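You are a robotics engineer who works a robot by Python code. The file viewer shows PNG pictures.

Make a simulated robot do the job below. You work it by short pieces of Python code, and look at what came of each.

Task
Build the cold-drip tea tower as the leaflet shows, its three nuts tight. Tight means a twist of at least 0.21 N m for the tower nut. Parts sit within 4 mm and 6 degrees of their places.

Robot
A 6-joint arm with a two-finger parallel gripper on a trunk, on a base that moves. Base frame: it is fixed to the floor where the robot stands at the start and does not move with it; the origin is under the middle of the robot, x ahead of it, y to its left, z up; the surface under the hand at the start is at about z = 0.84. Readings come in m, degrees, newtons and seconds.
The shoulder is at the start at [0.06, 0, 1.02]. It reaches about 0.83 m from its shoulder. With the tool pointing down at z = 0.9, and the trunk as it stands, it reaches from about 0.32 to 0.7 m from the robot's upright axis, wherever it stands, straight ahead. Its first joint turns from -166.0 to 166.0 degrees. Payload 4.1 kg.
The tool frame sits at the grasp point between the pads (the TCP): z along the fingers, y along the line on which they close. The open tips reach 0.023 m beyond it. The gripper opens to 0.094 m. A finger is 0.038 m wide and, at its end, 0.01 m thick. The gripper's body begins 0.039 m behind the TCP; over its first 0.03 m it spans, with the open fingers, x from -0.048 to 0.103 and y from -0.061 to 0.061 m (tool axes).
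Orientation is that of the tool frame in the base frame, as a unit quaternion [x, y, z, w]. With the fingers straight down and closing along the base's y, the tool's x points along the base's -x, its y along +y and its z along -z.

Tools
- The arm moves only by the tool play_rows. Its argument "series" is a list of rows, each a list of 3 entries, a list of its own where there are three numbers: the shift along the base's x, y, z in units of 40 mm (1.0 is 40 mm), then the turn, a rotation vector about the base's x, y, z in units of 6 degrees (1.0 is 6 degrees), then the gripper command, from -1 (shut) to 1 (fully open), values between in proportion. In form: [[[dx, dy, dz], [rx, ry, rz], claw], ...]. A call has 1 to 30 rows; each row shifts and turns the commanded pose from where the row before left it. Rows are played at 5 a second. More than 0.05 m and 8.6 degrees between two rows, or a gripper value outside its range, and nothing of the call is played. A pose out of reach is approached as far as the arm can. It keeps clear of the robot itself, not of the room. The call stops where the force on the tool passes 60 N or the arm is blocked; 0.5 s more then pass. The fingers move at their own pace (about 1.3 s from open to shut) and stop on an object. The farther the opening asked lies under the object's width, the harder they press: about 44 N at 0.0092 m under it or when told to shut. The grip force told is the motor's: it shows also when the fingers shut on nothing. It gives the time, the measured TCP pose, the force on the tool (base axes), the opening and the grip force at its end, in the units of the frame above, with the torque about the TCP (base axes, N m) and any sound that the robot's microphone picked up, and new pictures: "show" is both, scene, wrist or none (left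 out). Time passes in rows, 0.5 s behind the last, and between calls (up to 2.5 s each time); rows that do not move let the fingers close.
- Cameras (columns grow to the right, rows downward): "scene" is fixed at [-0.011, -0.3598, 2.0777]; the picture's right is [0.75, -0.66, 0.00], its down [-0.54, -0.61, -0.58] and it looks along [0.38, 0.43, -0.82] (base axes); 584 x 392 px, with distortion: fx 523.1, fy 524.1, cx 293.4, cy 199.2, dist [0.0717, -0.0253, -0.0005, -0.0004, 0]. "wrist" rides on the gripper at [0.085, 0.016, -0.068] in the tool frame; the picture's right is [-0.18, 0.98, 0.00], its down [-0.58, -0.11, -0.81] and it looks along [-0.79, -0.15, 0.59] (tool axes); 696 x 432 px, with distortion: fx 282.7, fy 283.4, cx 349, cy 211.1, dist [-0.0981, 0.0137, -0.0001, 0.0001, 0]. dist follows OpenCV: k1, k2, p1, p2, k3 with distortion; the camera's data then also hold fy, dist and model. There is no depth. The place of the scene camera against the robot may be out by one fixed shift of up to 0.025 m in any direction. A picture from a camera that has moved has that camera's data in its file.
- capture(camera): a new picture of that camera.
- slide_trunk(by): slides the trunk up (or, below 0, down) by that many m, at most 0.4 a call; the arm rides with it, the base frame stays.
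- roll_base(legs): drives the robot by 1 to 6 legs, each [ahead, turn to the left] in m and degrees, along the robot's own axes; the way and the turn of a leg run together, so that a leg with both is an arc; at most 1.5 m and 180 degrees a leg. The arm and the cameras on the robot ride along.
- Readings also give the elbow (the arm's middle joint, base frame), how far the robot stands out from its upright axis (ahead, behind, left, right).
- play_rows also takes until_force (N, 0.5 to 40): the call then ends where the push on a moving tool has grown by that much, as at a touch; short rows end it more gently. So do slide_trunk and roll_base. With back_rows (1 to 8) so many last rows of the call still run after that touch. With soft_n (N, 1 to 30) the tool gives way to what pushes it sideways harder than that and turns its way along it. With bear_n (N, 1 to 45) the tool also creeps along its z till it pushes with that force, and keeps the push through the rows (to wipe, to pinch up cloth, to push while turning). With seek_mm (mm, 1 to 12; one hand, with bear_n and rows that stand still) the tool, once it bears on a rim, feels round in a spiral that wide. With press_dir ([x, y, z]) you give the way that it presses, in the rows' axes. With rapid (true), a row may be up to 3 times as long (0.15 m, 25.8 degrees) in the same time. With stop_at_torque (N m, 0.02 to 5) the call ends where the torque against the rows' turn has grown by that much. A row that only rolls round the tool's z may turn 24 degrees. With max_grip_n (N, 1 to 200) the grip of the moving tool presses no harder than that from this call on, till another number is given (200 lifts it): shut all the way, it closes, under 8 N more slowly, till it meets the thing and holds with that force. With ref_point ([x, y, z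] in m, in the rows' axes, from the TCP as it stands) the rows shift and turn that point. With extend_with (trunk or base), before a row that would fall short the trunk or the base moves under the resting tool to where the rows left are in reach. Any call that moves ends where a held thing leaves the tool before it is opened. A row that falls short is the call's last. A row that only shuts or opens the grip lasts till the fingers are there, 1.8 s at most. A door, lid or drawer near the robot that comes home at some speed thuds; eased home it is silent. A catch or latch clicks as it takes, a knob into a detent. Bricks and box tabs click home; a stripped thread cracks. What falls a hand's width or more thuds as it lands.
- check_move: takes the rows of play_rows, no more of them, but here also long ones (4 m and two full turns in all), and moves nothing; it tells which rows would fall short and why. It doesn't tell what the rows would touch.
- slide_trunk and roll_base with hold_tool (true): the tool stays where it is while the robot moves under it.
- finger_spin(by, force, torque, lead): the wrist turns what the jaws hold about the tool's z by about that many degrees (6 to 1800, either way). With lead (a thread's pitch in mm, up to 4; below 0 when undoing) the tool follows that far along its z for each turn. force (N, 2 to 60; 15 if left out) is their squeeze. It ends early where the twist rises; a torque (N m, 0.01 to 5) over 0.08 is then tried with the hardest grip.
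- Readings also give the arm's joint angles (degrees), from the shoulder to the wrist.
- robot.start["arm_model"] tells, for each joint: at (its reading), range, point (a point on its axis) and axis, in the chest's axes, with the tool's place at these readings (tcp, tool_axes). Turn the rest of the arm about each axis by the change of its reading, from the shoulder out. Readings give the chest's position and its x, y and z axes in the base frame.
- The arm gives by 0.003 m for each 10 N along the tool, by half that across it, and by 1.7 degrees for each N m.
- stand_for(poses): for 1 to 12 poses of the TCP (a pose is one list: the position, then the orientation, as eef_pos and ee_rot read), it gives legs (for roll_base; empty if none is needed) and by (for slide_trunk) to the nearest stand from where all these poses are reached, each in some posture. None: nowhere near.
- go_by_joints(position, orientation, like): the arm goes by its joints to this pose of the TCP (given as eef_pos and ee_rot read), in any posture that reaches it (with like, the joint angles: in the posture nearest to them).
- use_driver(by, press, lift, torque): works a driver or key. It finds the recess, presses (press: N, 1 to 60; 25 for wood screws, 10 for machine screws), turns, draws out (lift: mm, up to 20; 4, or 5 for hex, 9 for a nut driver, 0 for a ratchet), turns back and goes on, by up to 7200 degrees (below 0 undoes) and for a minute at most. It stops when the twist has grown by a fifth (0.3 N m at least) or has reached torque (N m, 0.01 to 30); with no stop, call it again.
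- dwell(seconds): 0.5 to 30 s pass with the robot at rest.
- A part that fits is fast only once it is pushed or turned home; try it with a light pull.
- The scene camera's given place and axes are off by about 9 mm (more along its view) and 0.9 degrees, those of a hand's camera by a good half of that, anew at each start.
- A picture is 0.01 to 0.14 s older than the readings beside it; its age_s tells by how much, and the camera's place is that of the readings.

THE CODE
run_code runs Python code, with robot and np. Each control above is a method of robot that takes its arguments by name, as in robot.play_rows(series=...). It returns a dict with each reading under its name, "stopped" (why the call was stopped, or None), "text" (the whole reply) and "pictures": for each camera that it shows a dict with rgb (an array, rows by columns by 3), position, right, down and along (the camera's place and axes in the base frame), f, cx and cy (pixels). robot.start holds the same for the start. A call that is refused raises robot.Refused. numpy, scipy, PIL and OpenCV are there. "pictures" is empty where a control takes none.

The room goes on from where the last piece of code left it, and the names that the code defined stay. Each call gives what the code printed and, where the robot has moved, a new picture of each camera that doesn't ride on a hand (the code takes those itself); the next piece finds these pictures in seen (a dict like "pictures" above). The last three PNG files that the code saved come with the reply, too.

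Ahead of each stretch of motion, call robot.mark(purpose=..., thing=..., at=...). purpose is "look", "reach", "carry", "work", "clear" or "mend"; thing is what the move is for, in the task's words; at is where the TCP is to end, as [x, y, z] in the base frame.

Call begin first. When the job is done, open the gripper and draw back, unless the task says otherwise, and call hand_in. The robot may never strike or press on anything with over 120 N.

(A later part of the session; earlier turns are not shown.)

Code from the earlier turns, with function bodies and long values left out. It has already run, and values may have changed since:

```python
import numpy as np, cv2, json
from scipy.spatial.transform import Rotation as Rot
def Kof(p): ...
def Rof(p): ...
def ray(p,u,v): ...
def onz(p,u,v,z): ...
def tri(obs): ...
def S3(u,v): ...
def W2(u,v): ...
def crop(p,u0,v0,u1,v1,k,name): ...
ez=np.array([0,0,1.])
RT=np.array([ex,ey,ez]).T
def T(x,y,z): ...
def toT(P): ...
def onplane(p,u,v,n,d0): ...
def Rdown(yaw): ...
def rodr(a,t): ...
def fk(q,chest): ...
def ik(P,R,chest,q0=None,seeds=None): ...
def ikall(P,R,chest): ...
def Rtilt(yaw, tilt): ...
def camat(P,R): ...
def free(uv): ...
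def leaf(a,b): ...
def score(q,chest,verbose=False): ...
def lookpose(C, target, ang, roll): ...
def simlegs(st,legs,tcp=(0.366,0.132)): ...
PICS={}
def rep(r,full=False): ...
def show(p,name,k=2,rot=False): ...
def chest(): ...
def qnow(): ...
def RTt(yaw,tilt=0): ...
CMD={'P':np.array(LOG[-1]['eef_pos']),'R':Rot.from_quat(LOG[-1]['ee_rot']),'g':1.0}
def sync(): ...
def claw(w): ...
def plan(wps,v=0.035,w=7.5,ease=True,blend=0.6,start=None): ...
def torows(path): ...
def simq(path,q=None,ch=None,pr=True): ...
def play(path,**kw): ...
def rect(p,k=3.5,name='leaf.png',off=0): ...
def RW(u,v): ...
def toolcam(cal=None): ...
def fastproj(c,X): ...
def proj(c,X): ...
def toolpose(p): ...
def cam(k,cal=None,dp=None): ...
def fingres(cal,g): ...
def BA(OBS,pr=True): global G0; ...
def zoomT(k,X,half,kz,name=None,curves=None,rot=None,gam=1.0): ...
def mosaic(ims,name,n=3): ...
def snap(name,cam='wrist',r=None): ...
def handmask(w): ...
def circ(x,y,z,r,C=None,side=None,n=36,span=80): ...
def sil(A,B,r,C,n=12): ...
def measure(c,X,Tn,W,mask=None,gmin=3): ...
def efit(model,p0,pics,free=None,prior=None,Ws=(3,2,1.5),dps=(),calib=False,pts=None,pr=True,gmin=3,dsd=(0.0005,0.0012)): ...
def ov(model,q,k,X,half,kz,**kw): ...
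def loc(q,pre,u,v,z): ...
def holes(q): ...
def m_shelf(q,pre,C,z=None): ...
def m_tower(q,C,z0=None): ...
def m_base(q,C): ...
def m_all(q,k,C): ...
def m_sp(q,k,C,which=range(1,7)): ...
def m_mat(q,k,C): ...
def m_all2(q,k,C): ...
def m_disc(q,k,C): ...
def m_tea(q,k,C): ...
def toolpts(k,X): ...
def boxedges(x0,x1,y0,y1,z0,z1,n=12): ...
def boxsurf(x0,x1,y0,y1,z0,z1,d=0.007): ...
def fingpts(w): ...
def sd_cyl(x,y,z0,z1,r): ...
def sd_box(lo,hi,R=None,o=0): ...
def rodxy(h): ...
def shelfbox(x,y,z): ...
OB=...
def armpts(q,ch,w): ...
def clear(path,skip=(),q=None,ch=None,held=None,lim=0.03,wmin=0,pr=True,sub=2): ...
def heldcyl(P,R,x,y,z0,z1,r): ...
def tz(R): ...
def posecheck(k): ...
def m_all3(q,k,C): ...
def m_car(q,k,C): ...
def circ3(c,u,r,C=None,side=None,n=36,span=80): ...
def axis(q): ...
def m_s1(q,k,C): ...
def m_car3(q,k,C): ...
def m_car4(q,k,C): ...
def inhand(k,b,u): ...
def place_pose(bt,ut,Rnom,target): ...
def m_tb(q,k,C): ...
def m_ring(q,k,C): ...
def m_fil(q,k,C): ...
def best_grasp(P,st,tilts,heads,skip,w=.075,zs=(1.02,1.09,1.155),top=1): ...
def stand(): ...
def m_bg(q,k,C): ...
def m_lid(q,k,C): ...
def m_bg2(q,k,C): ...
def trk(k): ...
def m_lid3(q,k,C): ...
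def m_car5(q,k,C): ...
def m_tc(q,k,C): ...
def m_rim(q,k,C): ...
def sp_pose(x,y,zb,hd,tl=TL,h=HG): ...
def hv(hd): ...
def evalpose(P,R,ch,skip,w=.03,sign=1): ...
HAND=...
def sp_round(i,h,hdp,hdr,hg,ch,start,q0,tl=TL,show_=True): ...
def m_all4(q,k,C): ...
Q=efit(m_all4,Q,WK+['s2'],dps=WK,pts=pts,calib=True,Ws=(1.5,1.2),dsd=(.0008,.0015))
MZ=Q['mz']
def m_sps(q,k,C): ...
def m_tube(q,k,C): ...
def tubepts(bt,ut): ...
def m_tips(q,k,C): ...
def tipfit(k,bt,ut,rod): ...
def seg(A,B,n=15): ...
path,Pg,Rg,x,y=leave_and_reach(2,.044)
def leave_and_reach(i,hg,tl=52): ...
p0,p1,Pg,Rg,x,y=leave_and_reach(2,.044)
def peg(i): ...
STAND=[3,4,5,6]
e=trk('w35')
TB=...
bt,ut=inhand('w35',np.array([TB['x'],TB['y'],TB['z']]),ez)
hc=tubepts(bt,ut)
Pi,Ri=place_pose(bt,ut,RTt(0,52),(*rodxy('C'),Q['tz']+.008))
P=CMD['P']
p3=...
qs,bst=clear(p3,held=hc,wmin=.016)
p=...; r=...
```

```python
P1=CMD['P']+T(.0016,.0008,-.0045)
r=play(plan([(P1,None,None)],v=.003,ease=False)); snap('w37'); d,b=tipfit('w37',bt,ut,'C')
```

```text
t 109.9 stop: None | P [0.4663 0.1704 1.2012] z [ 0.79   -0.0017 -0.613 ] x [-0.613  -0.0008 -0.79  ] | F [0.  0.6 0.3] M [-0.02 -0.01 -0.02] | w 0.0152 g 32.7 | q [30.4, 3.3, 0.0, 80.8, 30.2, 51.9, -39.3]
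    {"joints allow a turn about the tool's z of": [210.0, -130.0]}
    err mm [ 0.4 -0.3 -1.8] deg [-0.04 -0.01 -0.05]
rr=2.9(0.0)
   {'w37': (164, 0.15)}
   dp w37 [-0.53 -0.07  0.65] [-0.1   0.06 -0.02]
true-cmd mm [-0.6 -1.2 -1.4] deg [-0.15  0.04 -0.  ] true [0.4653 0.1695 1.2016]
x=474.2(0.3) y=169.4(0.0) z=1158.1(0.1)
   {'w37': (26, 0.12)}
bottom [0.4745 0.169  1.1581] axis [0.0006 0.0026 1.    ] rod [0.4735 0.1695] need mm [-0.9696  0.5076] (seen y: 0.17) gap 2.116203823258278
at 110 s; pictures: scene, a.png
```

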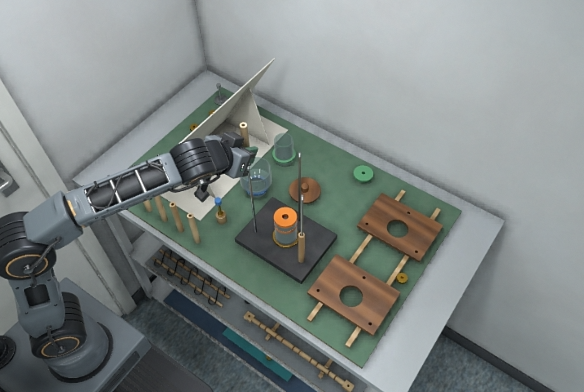

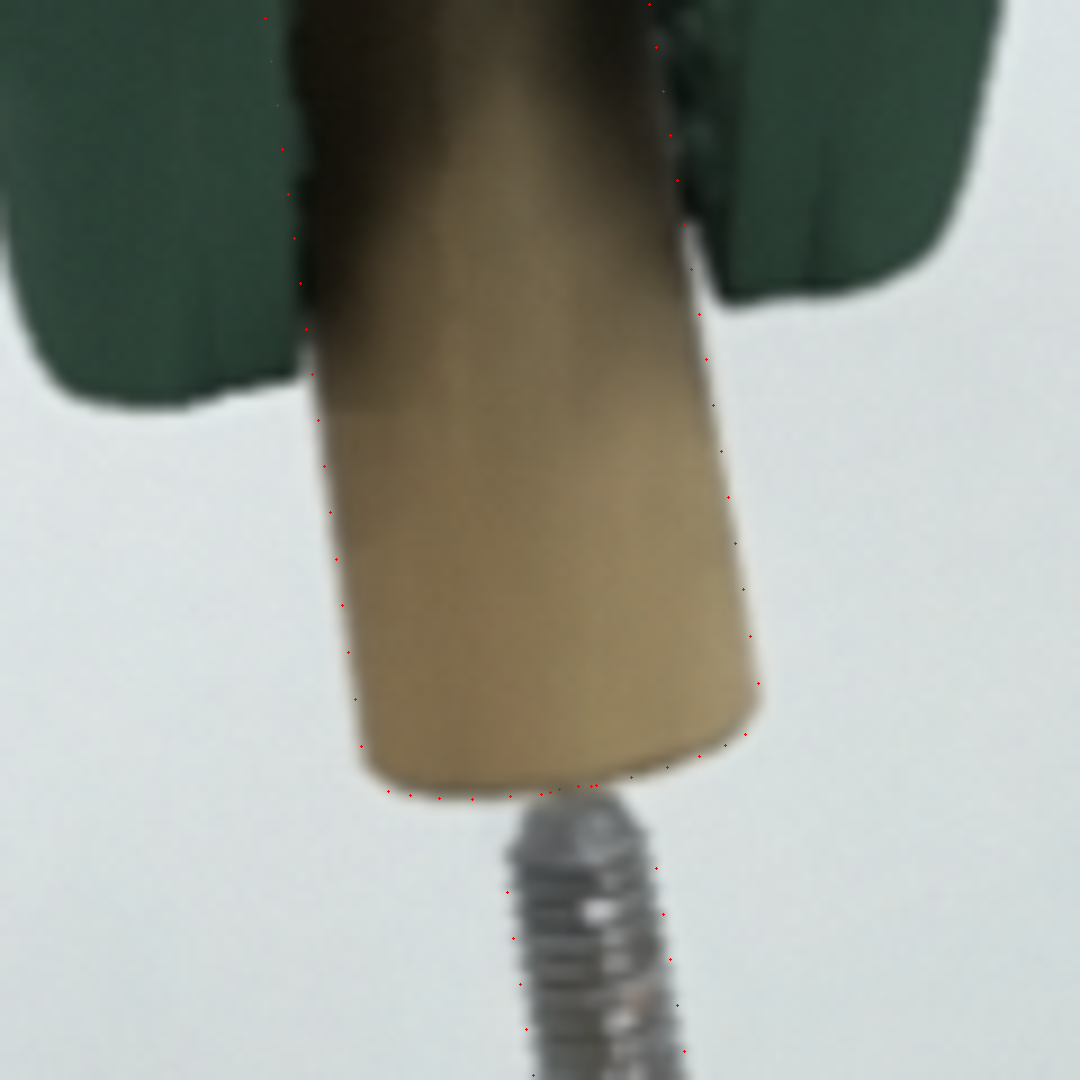

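```python
def slide_down(b,zfloor,k,fit):
    r=play(plan([(CMD['P']+[0,0,-.014],None,None)],v=.003,ease=False,blend=0),until_force=3)
    if r['stopped']: return r
    dz=b[2]-.014-zfloor
    r=play(plan([(CMD['P']+T(0,0,-(dz-.009)),None,None)],v=.0135))
    if not r['stopped'] and np.linalg.norm(r['ft_force'])<10:
        r=play(plan([(CMD['P']+[0,0,-.014],None,None)],v=.003,ease=False),until_force=3)
    return r
r=slide_down(b,Q['bz'],None,None)
p=snap('w38'); show(p,'w.png',2,True)
_=efit(m_tb,Q,['w38'],free=['rr'],dps=['w38'],Ws=(4,2.5,1.5),dsd=(.0012,.002)); Pt,Rt=cam('w38')['tool']; print('bottom',toT(Pt+Rt@bt))
```

```text
t 111.3 stop: None | P [0.464  0.1694 1.1878] z [ 0.7902  0.0001 -0.6129] x [-0.6129  0.     -0.7902] | F [-0.7 -0.4  0.6] M [-0.    0.03  0.01] | w 0.0152 g 33.1 | q [30.4, 2.7, 0.0, 83.8, 31.3, 49.8, -41.0]
    {"joints allow a turn about the tool's z of": [210.0, -130.0]}
    err mm [-1.9 -1.3 -1.2] deg [ 0.06 -0.02  0.  ]
t 115.9 stop: None | P [0.464  0.1688 0.9241] z [ 0.79   -0.0017 -0.613 ] x [-0.613  -0.0008 -0.79  ] | F [ 0.3 -0.2 -0.4] M [-0.01  0.02  0.01] | w 0.0152 g 32.8 | q [30.4, 13.2, 0.0, 117.6, 87.5, 23.4, -106.9]
    {"joints allow a turn about the tool's z of": [280.0, -60.0]}
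    err mm [-1.9 -1.9 -0.4] deg [-0.04 -0.01 -0.05]
t 117.5 stop: stopped in row 5: the force on the tool changed by as much as was asked; the commanded pose now lies on the row's line, as far along as the tool got | P [0.4645 0.1691 0.9151] z [ 0.79   -0.0017 -0.613 ] x [-0.613  -0.0008 -0.79  ] | F [-0.8  0.3 -0.1] M [-0.   -0.05 -0.02] | w 0.0152 g 33.0 | q [30.4, 14.1, 0.0, 118.1, 90.9, 23.3, -110.6]
    {"joints allow a turn about the tool's z of": [280.0, -60.0], 'stopped in row 5': "the force on the tool changed by as much as was asked; the commanded pose now lies on the row's line, as far along as the tool got"}
    err mm [0. 0. 0.] deg [0. 0. 0.]
rr=3.0(0.1)
   {'w38': (96, 0.34)}
   dp w38 [ 0.62 -0.13  0.43] [0.11 0.05 0.04]
bottom [0.4737 0.1687 0.8717]
at 117 s; pictures: scene, w.png
```

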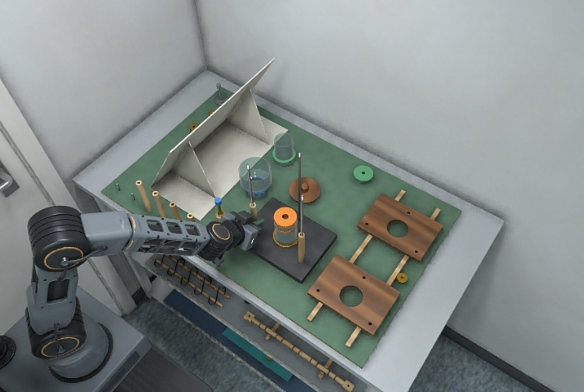

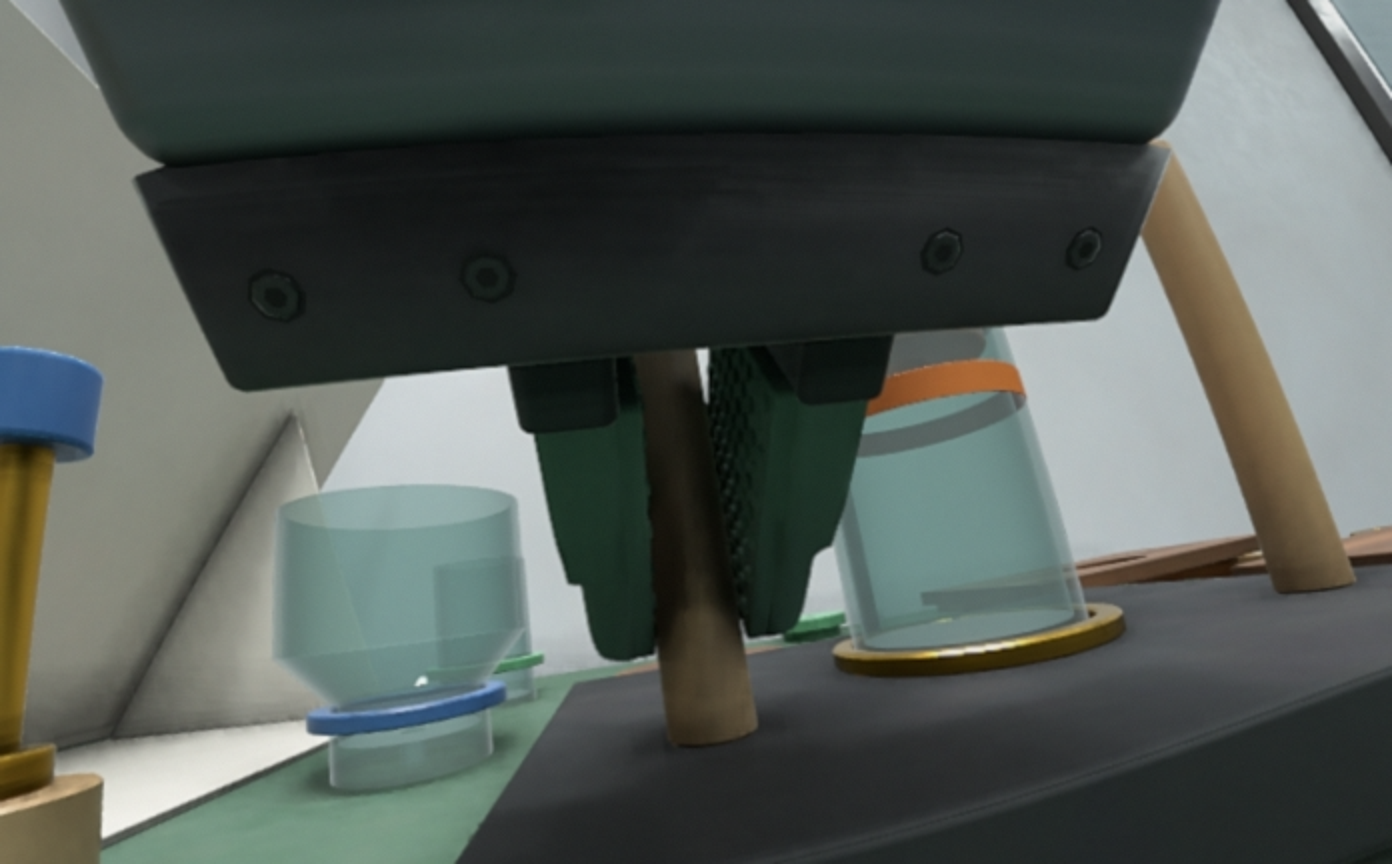

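```python
OB['spC']=sd_cyl(*rodxy('C'),.87,.996,.008)
SOFF=.012; TB_=49; HB=.116
x,y=Q['p3x'],Q['p3y']; Pg,Rg=sp_pose(x,y,MZ,0,TB_,HB); pre=Pg-.03*hv(0)+[0,0,.035]; g=claw(.036); P,R=CMD['P'],CMD['R']
p0=[(P,R,g)]+plan([(P+T(-.06,0,.03),R,g)],v=.025,start=(P,R,g),ease=False)
p1=plan([(T(.385,.19,1.04),RTt(0,44),g),(T(.36,.30,1.06),RTt(0,38),g),(T(.335,y-.02,1.05),RTt(0,42),g),(pre,Rg,g)],v=.028,blend=1.0,start=p0[-1])
qs,_=clear(p0+p1); print(robot.check_move(series=torows(p0+p1+[(Pg,Rg,g)]))['text'])
qs,_=clear(plan([(Pg,Rg,g)],v=.015,start=p1[-1]),q=qs[-1])
hc=heldcyl(Pg,Rg,x,y,MZ,MZ+.125,.008); Pi,Ri=sp_pose(*rodxy('B'),1.165,0,TB_,HB); Pe,_=sp_pose(*rodxy('B'),.871,0,TB_,HB)
p3=plan([(Pg+[0,0,.16],Rg,None),(T(.385,.3,1.28),Rg,None),(Pi+T(-.133,0,.015),Ri,None)],v=.035,blend=1.1,start=(Pg,Rg,-1)); qs,_=clear(p3,q=qs[-1],held=hc,skip=['sp3'],wmin=.016)
ch=(chest()[0]+T(.133,0,0),chest()[1]); qs,_=clear(plan([(Pe,Ri,None)],v=.02,start=(Pi+[0,0,.015],Ri,-1)),q=qs[-1],ch=ch,skip=['sp3'],wmin=.03)
P_,R_,_=fk(qs[-1],ch); print('hand-rod',OB['rodB']((HAND@R_.T+P_)@RT).min())
```

```text
n 21 maxerr 0.0 qmin [ -27.  -25.  118.  -50.   23. -111.] qmax [ 36.  14. 139.  91.  40.  66.] maxstep [ 6.  4.  5. 14.  5. 15.] end [-27. -23. 139. -50.  27.  66.]
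   clear: spC 9@1 finger, rodC 14@1 finger, base 15@0 finger, car 19@0 finger, mat 20@0 hand, sp3 25@20 finger
every row is in reach
n 5 maxerr 0.0 qmin [-27. -22. 139. -64.  20.  67.] qmax [-24. -14. 139. -51.  26.  79.] maxstep [1. 2. 0. 4. 2. 4.] end [-24. -14. 139. -64.  20.  79.]
   clear: sp3 10@4 finger, sp4 20@4 finger
n 19 maxerr 0.0 qmin [-24. -23.  44. -56.  22. -36.] qmax [ 42.  17. 137.  31.  80.  71.] maxstep [ 6.  6.  9. 11.  5. 12.] end [ 42.  17.  44.  31.  80. -36.]
   clear: mat 17@0 held, leaf 28@9 held
n 17 maxerr 0.0 qmin [ 42.   5.  49.  31.  36. -83.] qmax [ 42.  15. 109.  58.  78. -38.] maxstep [0. 3. 8. 3. 4. 4.] end [ 42.  10. 109.  58.  36. -83.]
   clear: car 12@16 finger, rodB 12@8 finger, rodA 22@10 hand, rodC 24@9 hand, spA 28@16 hand, spC 29@16 hand
hand-rod 0.013735226379365532
at 117 s; pictures: scene
```

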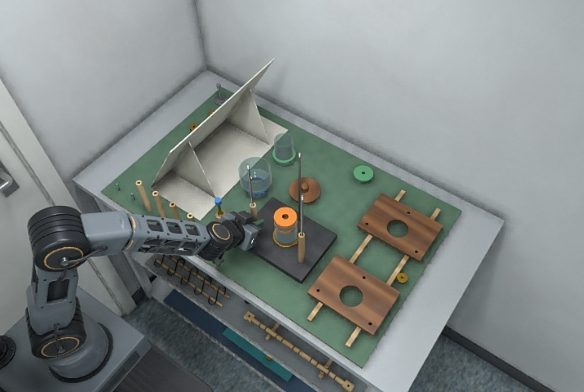

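```python
robot.mark(purpose='clear',thing='spacer',at=list(p0[-1][0])); r=play(p0[:1])
robot.mark(purpose='reach',thing='spacer',at=list(Pg)); r=play(p0[1:]+p1); p=snap('w39'); snap('s39','scene'); show(p,'w.png',2,True)
def m_sps(q,k,C):
    cs=[]
    for i in STAND:
        x,y=q['p%dx'%i],q['p%dy'%i]; cs+=sil((x,y,q['mz']+.004),(x,y,q['pz']-.003),q['pr'],C,30)+[circ(x,y,q['mz'],q['pr'],C,'near',n=14,span=55),circ(x,y,q['pz'],q['pr'],C,'far' if C[2]>q['pz'] else 'near',n=14,span=55)]
    return cs
_=efit(m_sps,Q,['w39'],free=['pr'],dps=['w39'],Ws=(6,3,1.5),dsd=(.0015,.002)); e=trk('w39')
```

```text
t 118.2 stop: None | P [0.4644 0.1691 0.9149] z [ 0.7901 -0.0026 -0.613 ] x [-0.613   0.0009 -0.7901] | F [0.2 0.5 0. ] M [ 0.   -0.03  0.  ] | w 0.0363 g 0.0 | q [30.4, 14.1, 0.0, 118.2, 90.9, 23.3, -110.6]
    {'mean force': [-0.03, 0.17, 0.3], "joints allow a turn about the tool's z of": [280.0, -60.0]}
    err mm [-0.1  0.  -0.2] deg [ 0.05 -0.01 -0.1 ]
t 122.6 stop: None | P [0.3286 0.4705 0.9983] z [ 0.7555  0.0076 -0.6551] x [-0.6551 -0.0025 -0.7555] | F [-0.1  0.  -0.3] M [ 0.   -0.03  0.01] | w 0.0363 g 0.1 | q [-27.4, -23.0, 0.0, 139.2, -50.0, 26.8, 65.6]
    {"joints allow a turn about the tool's z of": [100.0, -240.0]}
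    err mm [-0.8  0.8 -0.8] deg [ 0.18 -0.07  0.42]
pr=8.1(0.0)
   {'w39': (176, 0.24)}
   dp w39 [ 0.32 -0.13  1.12] [ 0.04 -0.02  0.06]
true-cmd mm [-0.6  0.7 -0.2] deg [ 0.27 -0.13  0.47] true [0.3287 0.4704 0.9989]
at 123 s; pictures: scene, w.png
```

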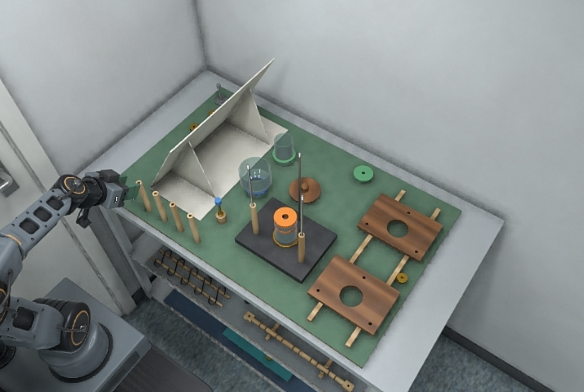

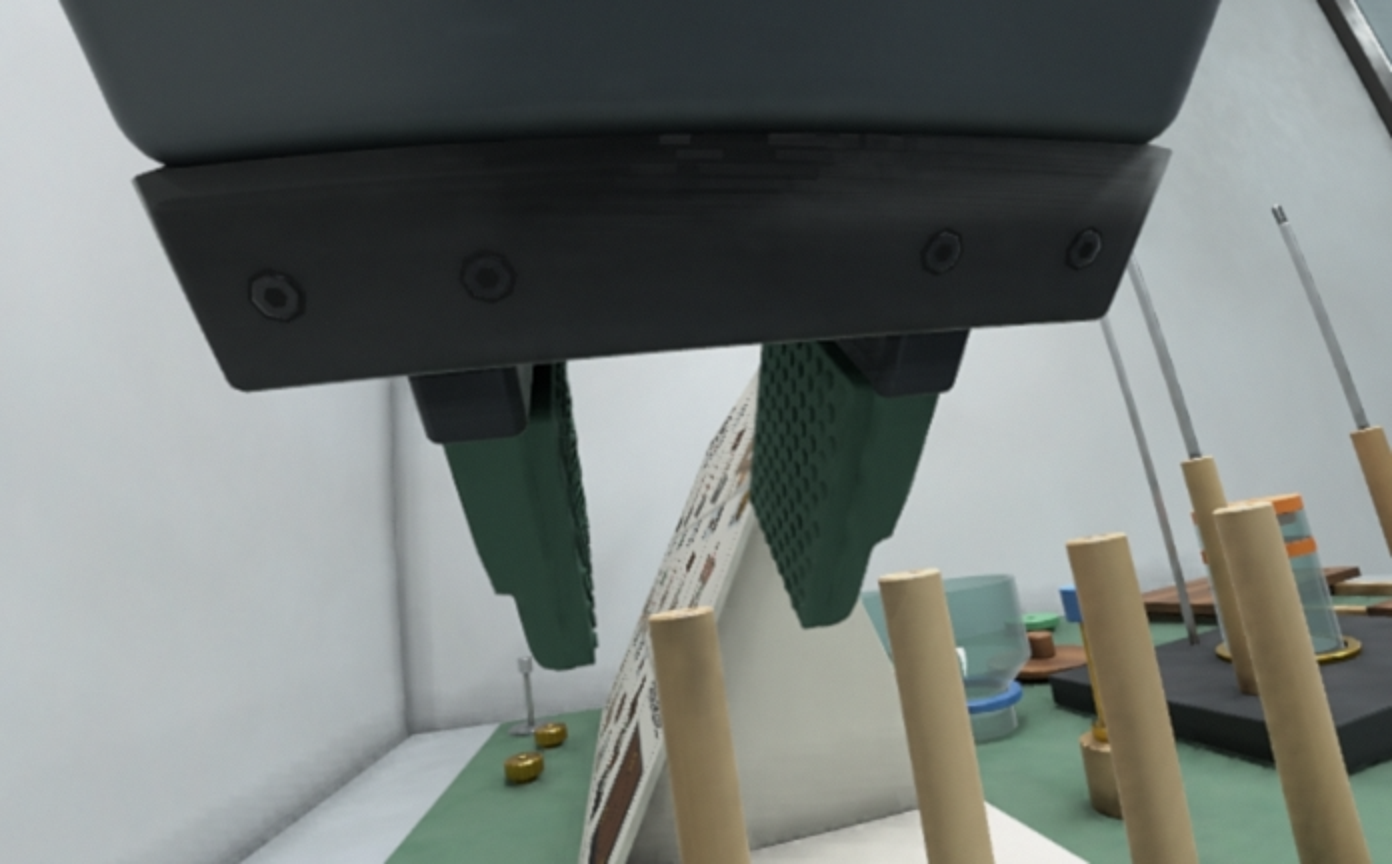

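```python
r=play(plan([(Pg-e,Rg,None)],v=.014)+[(Pg-e,Rg,-1.0)],max_grip_n=38); p=snap('w40')
STAND=[4,5,6]
_=efit(m_sps,Q,['w40'],free=['pr'],dps=['w40'],Ws=(6,3,1.5),dsd=(.0015,.002)); e=trk('w40')
TB=efit(m_tube,dict(x=x,y=y,z=MZ,ax=0,ay=0,r=.0079),['w40'],free=['x','y','ay'],prior={'x':(x,.0003),'y':(y,.0005)},Ws=(5,2.5,1.5))
bt,ut=inhand('w40',np.array([TB['x'],TB['y'],MZ]),axis(TB)); print(bt,ut); hc=tubepts(bt,ut); peg(3)
Pi,Ri=place_pose(bt,ut,RTt(0,TB_),(*rodxy('B'),Q['tz']+.008)); P=CMD['P']
p3=plan([(P+[0,0,.16],Rg,None),(T(.382,.3,1.28),Rg,None),(Pi+T(-.133,0,.017),Ri,None)],v=.035,blend=1.1)
qs,bst=clear(p3,held=hc,wmin=.016); print(robot.check_move(series=torows(p3))['text']); show(p,'a.png',2,True)
if 0.013<r['gripper_width']<0.017:
    robot.mark(purpose='carry',thing='spacer',at=list(Pi+[0,0,-.293]))
    r=play(p3); p=snap('w41'); snap('s41','scene'); print(stand())
show(p,'w.png',2,True)
```

```text
t 125.3 stop: None | P [0.3596 0.471  0.9641] z [ 0.755   0.0032 -0.6557] x [-0.6557  0.0023 -0.755 ] | F [ 0.3 -0.2  0. ] M [ 0.01  0.01 -0.02] | w 0.0152 g 37.2 | q [-24.3, -14.1, 0.0, 138.6, -64.1, 20.3, 79.4]
    {"joints allow a turn about the tool's z of": [90.0, -250.0]}
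    err mm [-0.3  2.  -0.2] deg [ 0.22 -0.03  0.05]
pr=8.0(0.0)
   {'w40': (156, 0.15)}
   dp w40 [ 0.94 -0.77 -0.67] [-0.06 -0.03 -0.01]
true-cmd mm [-0.1  0.7 -1.1] deg [ 0.17 -0.04  0.  ] true [0.3598 0.4698 0.9632]
x=371.8(0.2) y=470.0(0.1) ay=-0.5(0.2)
   {'w40': (40, 0.28)}
[ 0.0791 -0.0001  0.0845] [-0.7552 -0.0017 -0.6555]
n 19 maxerr 0.0 qmin [-24. -23.  45. -56.  22. -37.] qmax [ 42.  17. 137.  31.  80.  71.] maxstep [ 6.  6.  9. 11.  5. 12.] end [ 42.  17.  45.  31.  80. -37.]
   clear: peg3 3@1 held, mat 18@0 held, leaf 29@9 held, sp4 29@0 finger
every row is in reach
t 129.6 stop: None | P [0.4249 0.0952 1.2952] z [ 0.7538  0.0034 -0.657 ] x [-0.6571  0.0024 -0.7538] | F [0.3 1.4 0.3] M [-0.02  0.04 -0.02] | w 0.0152 g 37.2 | q [42.1, 16.4, 0.0, 45.2, 30.9, 79.6, -36.5]
    {"joints allow a turn about the tool's z of": [200.0, -130.0]}
    err mm [ 0.2  1.1 -0.9] deg [0.33 0.12 0.06]
(np.float64(-0.06818112079605775), np.float64(0.36230240789566026), np.float64(0.3276698371198119))
at 130 s; pictures: scene, a.png, w.png
```

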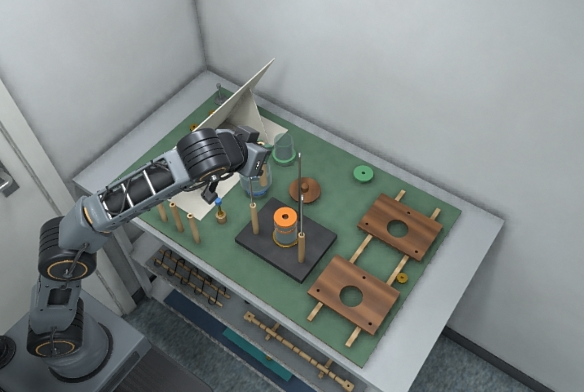

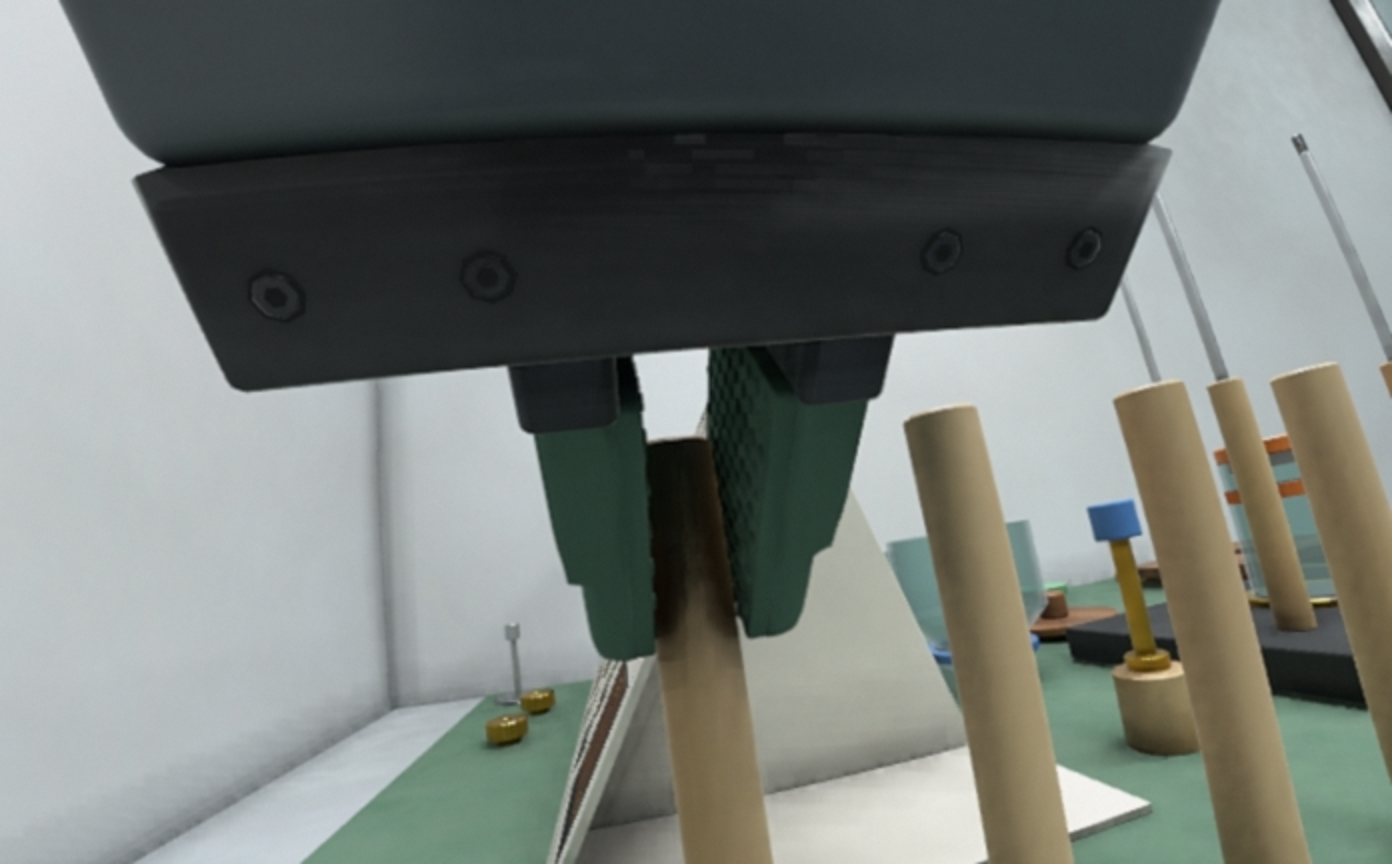

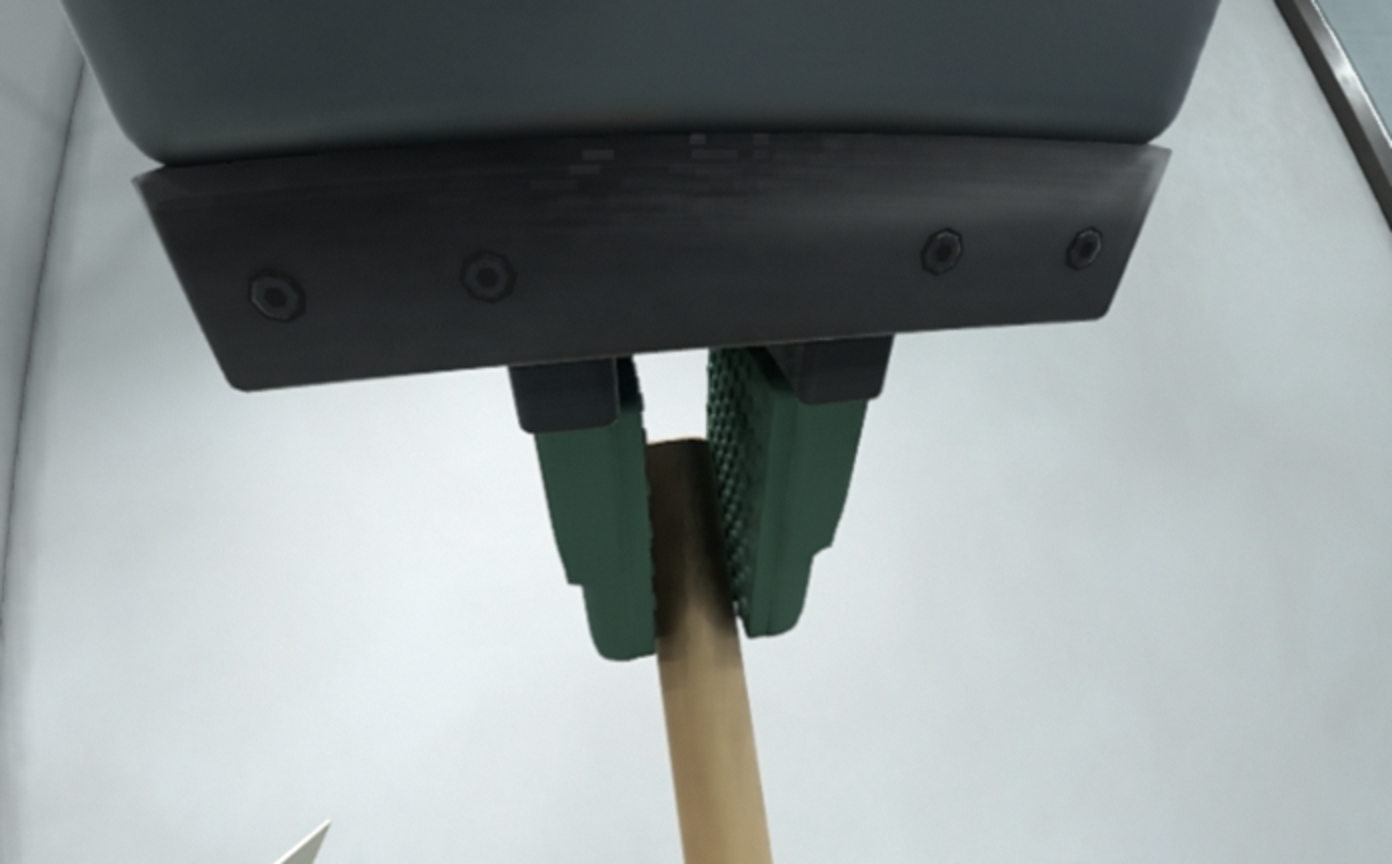

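```python
r=rep(robot.roll_base(legs=[[.133,0]])); print(stand()); snap('w42')
def bestpose(k):
    Pt,Rt=cam(k)['tool']; p=PICS[k]; return Pt,Rot.from_matrix(Rt)
Pt,Rm=bestpose('w42'); CMD['P'],CMD['R']=Pt,Rm
print('bottom',toT(Pt+Rm.apply(bt)),'axis',toT(Rm.apply(ut)))
Pi,Ri=place_pose(bt,ut,Rm,(*rodxy('B'),Q['tz']+.007))
r=play(plan([(Pi+[0,0,.009],Ri,None),(Pi,Ri,None)],v=.005,ease=False,blend=0)); snap('w43'); snap('s43','scene'); posecheck('w43')
Pt,Rm=bestpose('w43'); b=toT(Pt+Rm.apply(bt)); u=toT(Rm.apply(ut)); print('bottom',b,'axis',u,'need',(rodxy('B')-b[:2])*1000)
def tubew(k):
    Pt,Rm=bestpose(k); b=toT(Pt+Rm.apply(bt)); u=toT(Rm.apply(ut))
    def m(q,k,C):
        top=b+.11*u; bot=b+np.array([q['dx'],q['dy'],0]); uu=(top-bot)/np.linalg.norm(top-bot); return sil(bot+.04*uu,bot+.09*uu,q['r'],C,70)
    return efit(m,dict(dx=0,dy=0,r=.0079),[k],free=['dy','r'],Ws=(3,1.5))
for k in('w40','w41','w43'): tubew(k)
tb=dict(x=b[0],y=b[1],z=b[2],ax=u[0]/10,ay=u[1]/10,r=.0079); C=toT(cam('s43')['position'])
mosaic([zoomT('s43',(*rodxy('B'),1.18),30,14),zoomT('s43',(*rodxy('B'),1.18),30,14,curves=[a for a,_ in m_tips(Q,'s43',C)+m_tube(tb,'s43',C)])],'a.png')
```

```text
t 131.1 stop: None | P [0.5576 0.097  1.2953] z [ 0.7538  0.0034 -0.657 ] x [-0.6571  0.0024 -0.7538] | F [-0.1  0.3 -0.7] M [0. 0. 0.] | w 0.0152 g 36.9 | q [42.2, 16.4, 0.0, 45.1, 30.9, 79.6, -36.4]
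(np.float64(0.06552209345414647), np.float64(0.3636809938247888), np.float64(0.35686198379777245))
bottom [0.5694 0.0974 1.1796] axis [ 0.001  -0.0069  1.    ]
t 132.3 stop: None | P [0.5581 0.0931 1.2775] z [ 0.7575 -0.0017 -0.6529] x [-0.6529 -0.0024 -0.7575] | F [ 0.4 -0.2  0.1] M [ 0.02 -0.   -0.03] | w 0.0152 g 37.1 | q [42.4, 13.8, 0.0, 52.2, 31.6, 75.5, -39.3]
    {"joints allow a turn about the tool's z of": [210.0, -130.0]}
    err mm [ 0.4 -1.  -0.6] deg [-0.07 -0.2  -0.03]
w43 cam-derived minus eef mm [-1.2  0.5  0.4] fk minus eef [0.4 1.2 2.3]
bottom [0.5698 0.093  1.1627] axis [-0.0028  0.0008  1.    ] need [-0.1015  0.8383]
dy=-0.2(0.0) r=7.8(0.0)
   {'w40': (97, 0.2)}
dy=0.2(0.0) r=8.0(0.0)
   {'w41': (96, 0.08)}
dy=0.2(0.0) r=8.0(0.0)
   {'w43': (96, 0.07)}
at 132 s; pictures: scene, a.png
```

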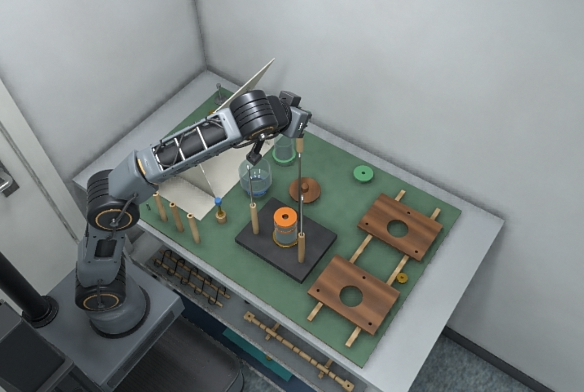

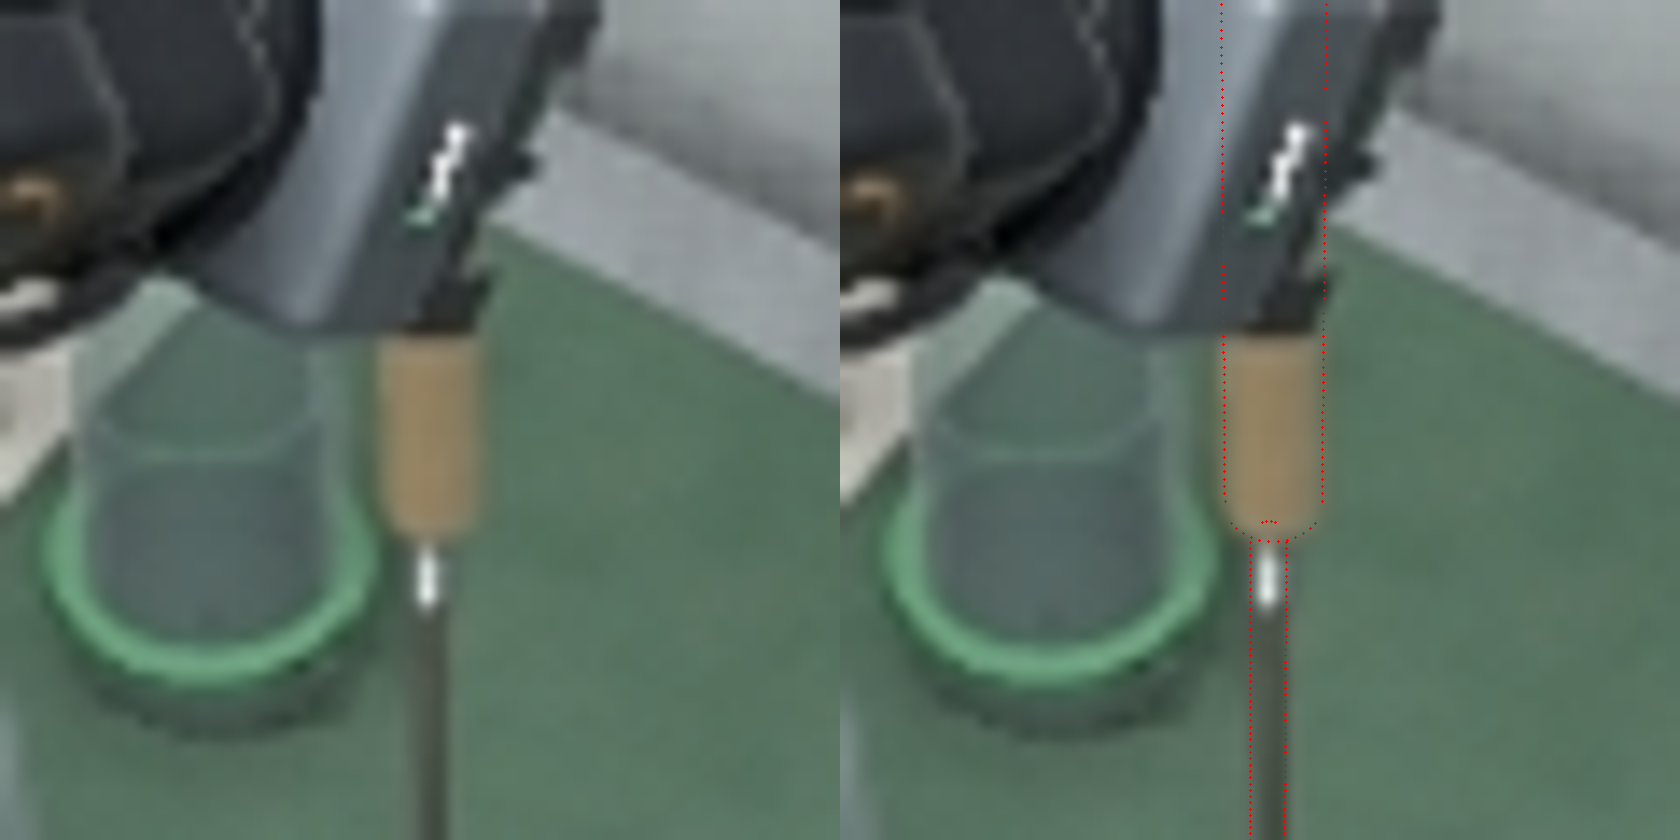

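```python
r=play(plan([(CMD['P']+T(0,.0002,-.018),None,None)],v=.003,ease=False,blend=0),until_force=2.5)
if not r['stopped']:
    dz=b[2]-.018-Q['bz']
    pth=plan([(CMD['P']+T(0,0,-(dz-.009)),None,None)],v=.0135); qs,bst=clear(pth,wmin=.016)
    r=play(pth)
    if not r['stopped'] and np.linalg.norm(r['ft_force'])<10:
        r=play(plan([(CMD['P']+[0,0,-.014],None,None)],v=.003,ease=False),until_force=3)
p=snap('w44'); snap('s44','scene'); show(p,'w.png',2,True); Pt,Rm=bestpose('w44'); print('bottom',toT(Pt+Rm.apply(bt)))
```

```text
t 134.0 stop: None | P [0.5581 0.0935 1.26  ] z [ 0.7574 -0.0009 -0.653 ] x [-0.6529 -0.0042 -0.7574] | F [1.8 1.  0.5] M [ 0.1  -0.13  0.03] | w 0.0152 g 36.7 | q [42.4, 11.5, 0.0, 58.9, 32.3, 71.9, -41.7]
    {"joints allow a turn about the tool's z of": [210.0, -130.0]}
    err mm [ 0.4 -0.8 -0.1] deg [-0.12 -0.19  0.07]
n 21 maxerr 0.0 qmin [ 42.   5.  61.  32.  37. -82.] qmax [ 42.  11. 108.  57.  71. -43.] maxstep [0. 1. 4. 2. 2. 3.] end [ 42.   9. 108.  57.  37. -82.]
   clear: rodB 5@20 finger, car 16@20 finger, rodA 23@11 hand, rodC 23@20 hand
t 138.7 stop: None | P [0.5588 0.0936 0.9935] z [ 0.756  -0.0016 -0.6545] x [-0.6545 -0.0067 -0.756 ] | F [2.8 1.1 1.2] M [-0.02  0.01  0.  ] | w 0.0152 g 37.3 | q [42.3, 9.4, 0.0, 107.7, 56.9, 36.8, -81.6]
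    {"joints allow a turn about the tool's z of": [250.0, -90.0]}
    err mm [ 1.1 -0.7 -1.5] deg [-0.26 -0.07  0.13]
t 139.8 stop: stopped in row 3: the force on the tool changed by as much as was asked; the commanded pose now lies on the row's line, as far along as the tool got | P [0.5589 0.0937 0.9913] z [ 0.7531 -0.0048 -0.6579] x [-0.6579 -0.0035 -0.7531] | F [1.  1.  0.4] M [-0.03  0.02 -0.02] | w 0.0152 g 36.8 | q [42.2, 9.6, 0.0, 108.0, 57.4, 36.5, -82.2]
    {"joints allow a turn about the tool's z of": [250.0, -90.0], 'stopped in row 3': "the force on the tool changed by as much as was asked; the commanded pose now lies on the row's line, as far along as the tool got"}
    err mm [0. 0. 0.] deg [0. 0. 0.]
bottom [0.5701 0.0931 0.8753]
at 140 s; pictures: scene, w.png
```

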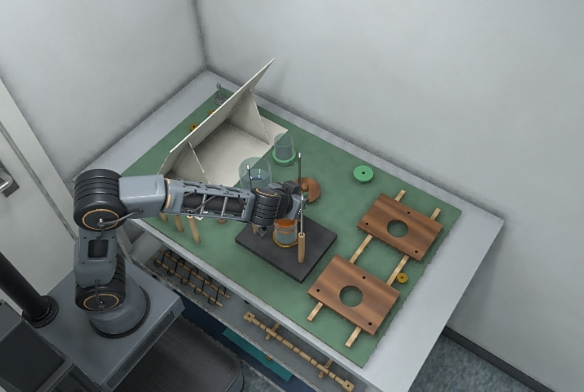

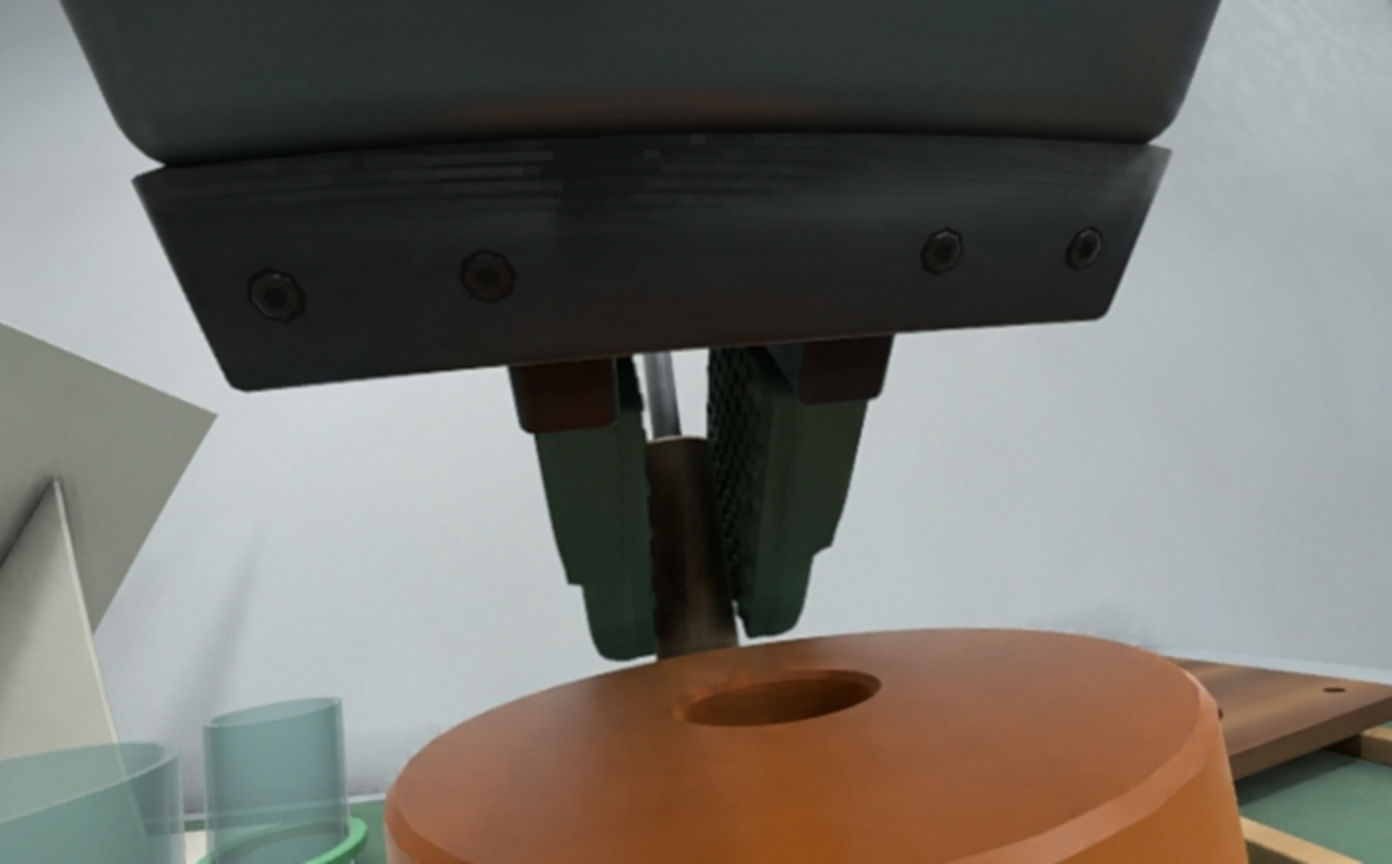

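```python
c=toolcam()
for a in [(450+500/6,70+285/6),(450+535/6,70+313/6),(450+595/6,70+320/6),(450+690/6,70+440/6),(450+890/6,70+750/6),(450+385/6,70+110/6)]: print((onplane(c,a[0]-.5,a[1]-.5,np.array([1.,0,0]),.0185)*1000).round(1))
def m_st(q,k,C):
    pre='1' if k=='w33' else '2'; L=lambda u,v,z:loc(Q,pre,u,v,z); f,b,w=-Q['sf'],Q['sb'],Q['sw']
    e=((f,-w),(f,w)) if k in('w7','w6') else ((f,w),(b,w))
    return [seg(L(*e[0],q['top']),L(*e[1],q['top']),40),seg(L(*e[0],q['top']-q['t']),L(*e[1],q['top']-q['t']),40)]
for k in('w6','w20','w33'): efit(m_st,dict(top=.871,t=.011),[k],Ws=(4,2,1.5))
OB['spB']=sd_cyl(*rodxy('B'),.87,.996,.008)
ch=(chest()[0]+[0,0,.22],chest()[1]); st=(CMD['P']+[0,0,.22],CMD['R'],claw(.036))
Rs=RTt(np.degrees(Q['1a']),0); Ps=T(Q['1x'],Q['1y'],.8795); g=claw(.006)
p1=plan([(T(.51,-.03,1.215),RTt(0,25),claw(.02)),(T(.455,-.135,1.12),RTt(0,5),g),(Ps+[0,0,.05],Rs,g)],v=.04,blend=1.3,start=st); qs,_=clear(p1,ch=ch)
qs,_=clear(plan([(Ps,Rs,g)],v=.015,start=p1[-1]),q=qs[-1],ch=ch,skip=['sh1'])
hs=Rs.inv().apply(boxsurf(Q['1x']-.055,Q['1x']+.08,Q['1y']-.095,Q['1y']+.095,.86,.871,.008)@RT.T-Ps)
Rt_=RTt(np.degrees(Q['ta']),0); Pt_=T(Q['tx'],Q['ty'],1.156+.008+.0195)
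p3=plan([(Ps+[0,0,.1],Rs,None),(T(.465,-.125,1.2),Rs,None),(Pt_+[0,0,.02],Rt_,None),(Pt_,Rt_,None)],v=.03,blend=1.0,start=(Ps,Rs,claw(.025))); qs,_=clear(p3,q=qs[-1],ch=ch,held=hs,skip=['sh1'])
qs,_=clear(plan([(T(Q['tx'],Q['ty'],1.016),Rt_,None)],v=.015,start=p3[-1]),q=qs[-1],ch=ch,skip=['sh1'])
```

```text
[18.5 57.1  3.5]
[18.5 57.8  1.1]
[18.5 60.3  0.1]
[18.5 60.9 -8.6]
[ 18.5  61.  -26.5]
[18.5 57.1 19.5]
top=870.9(0.1) t=9.0(0.1)
   {'w6': (75, 0.11)}
top=871.2(0.1) t=9.6(0.1)
   {'w20': (24, 0.08)}
top=870.9(0.0) t=9.7(0.0)
   {'w33': (75, 0.19)}
n 13 maxerr 0.0 qmin [ 44.  11.  57.   0.  40. -77.] qmax [ 58.  65. 104.  50.  71. -56.] maxstep [ 3.  6.  9. 12.  8.  8.] end [ 57.  65.  57.   0.  59. -56.]
   clear: rodB 28@0 finger
n 5 maxerr 0.0 qmin [ 57.  65.  54.   0.  55. -56.] qmax [ 57.  71.  57.   0.  58. -56.] maxstep [0. 2. 1. 0. 1. 0.] end [ 57.  71.  54.   0.  55. -56.]
   clear: mat 8@4 finger
n 20 maxerr 0.0 qmin [ 36.  19.  43.   0.  56. -56.] qmax [ 57.  69.  89.   0.  89. -35.] maxstep [3. 5. 9. 0. 5. 3.] end [ 36.  19.  89.   0.  71. -35.]
   clear: rodB 8@19 held, rodC 8@19 held, rodA 8@19 held, mat 23@0 finger, base 28@0 held
n 13 maxerr 0.0 qmin [ 36.  20.  90.  -0.  47. -35.] qmax [ 36.  32. 101.   0.  70. -35.] maxstep [0. 1. 2. 0. 2. 0.] end [ 36.  32. 101.  -0.  47. -35.]
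   clear: rodB 11@6 hand, rodA 25@12 arm, rodC 25@11 hand, car 27@12 finger
at 140 s; pictures: none, as the robot has not moved
```

```python
robot.mark(purpose='clear',thing='spacer',at=list(CMD['P']+[0,0,.22]))
r=play([(CMD['P'],CMD['R'],claw(.036))]); snap('w45')
r=rep(robot.slide_trunk(by=.22)); sync(); print(chest())
Ps=T(Q['1x'],Q['1y'],.877)
p1=plan([(T(.51,-.03,1.215),RTt(0,25),claw(.02)),(T(.455,-.135,1.12),RTt(0,5),g),(Ps+[0,0,.055],Rs,g)],v=.038,blend=1.3); qs,bst=clear(p1)
if min(v[0] for v in bst.values())>.015:
    robot.mark(purpose='reach',thing='shelf',at=list(Ps))
    r=play(p1); p=snap('w46'); snap('s46','scene'); show(p,'w.png',2,True)
    def m_s1only(q,k,C): return m_shelf(q,'1',C)+m_shelf(q,'2',C)+m_base(q,C)[:4]
    _=efit(m_s1only,Q,['w46'],free=['rh'],dps=['w46'],Ws=(6,3,1.5),dsd=(.0015,.002)); e=trk('w46')
    zoomT('s46',(.51,.094,.96),45,10,'a.png')
```

```text
t 140.5 stop: None | P [0.559  0.0938 0.9913] z [ 0.7561 -0.0025 -0.6545] x [-0.6545 -0.0049 -0.7561] | F [0.4 0.  1.3] M [ 0.04  0.02 -0.04] | w 0.0362 g 0.0 | q [42.2, 9.7, 0.0, 108.0, 57.4, 36.5, -82.2]
    {'mean force': [0.48, 0.04, -0.04], "joints allow a turn about the tool's z of": [250.0, -90.0]}
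    err mm [0.1 0.1 0. ] deg [ 0.03 -0.26  0.15]
t 143.7 stop: None | P [0.5579 0.094  1.21  ] z [ 0.7531 -0.0048 -0.6579] x [-0.6579 -0.0035 -0.7531] | F [0.2 0.1 0.2] M [-0.02 -0.01  0.01] | w 0.0362 g 0.1 | q [42.3, 9.6, 0.0, 108.0, 57.3, 36.6, -82.1]
(array([-0.0213,  0.3683,  1.1488]), np.float64(13.673564026649036))
n 14 maxerr 0.0 qmin [ 44.  11.  57.   0.  39. -77.] qmax [ 58.  64. 105.  50.  72. -56.] maxstep [ 3.  5.  8. 11.  7.  8.] end [ 57.  64.  57.   0.  59. -56.]
   clear: rodB 27@0 finger
t 147.0 stop: None | P [ 0.4611 -0.139   0.9333] z [ 0.006  -0.0007 -1.    ] x [-1.      0.0077 -0.006 ] | F [ 0.2 -0.  -0.8] M [-0.02  0.    0.01] | w 0.0067 g 0.0 | q [56.7, 64.1, 0.0, 57.0, 0.4, 58.9, -56.1]
    {"joints allow a turn about the tool's z of": [220.0, -110.0]}
    err mm [ 1.2 -0.3  1.3] deg [-0.04 -0.34 -0.08]
rh=4.0(0.0)
   {'w46': (92, 0.14)}
   dp w46 [-0.6  -0.2  -0.92] [0.08 0.01 0.04]
true-cmd mm [ 0.5 -0.3  0.6] deg [ 0.14 -0.26 -0.06] true [ 0.4604 -0.139   0.9326]
at 147 s; pictures: scene, w.png, a.png
```

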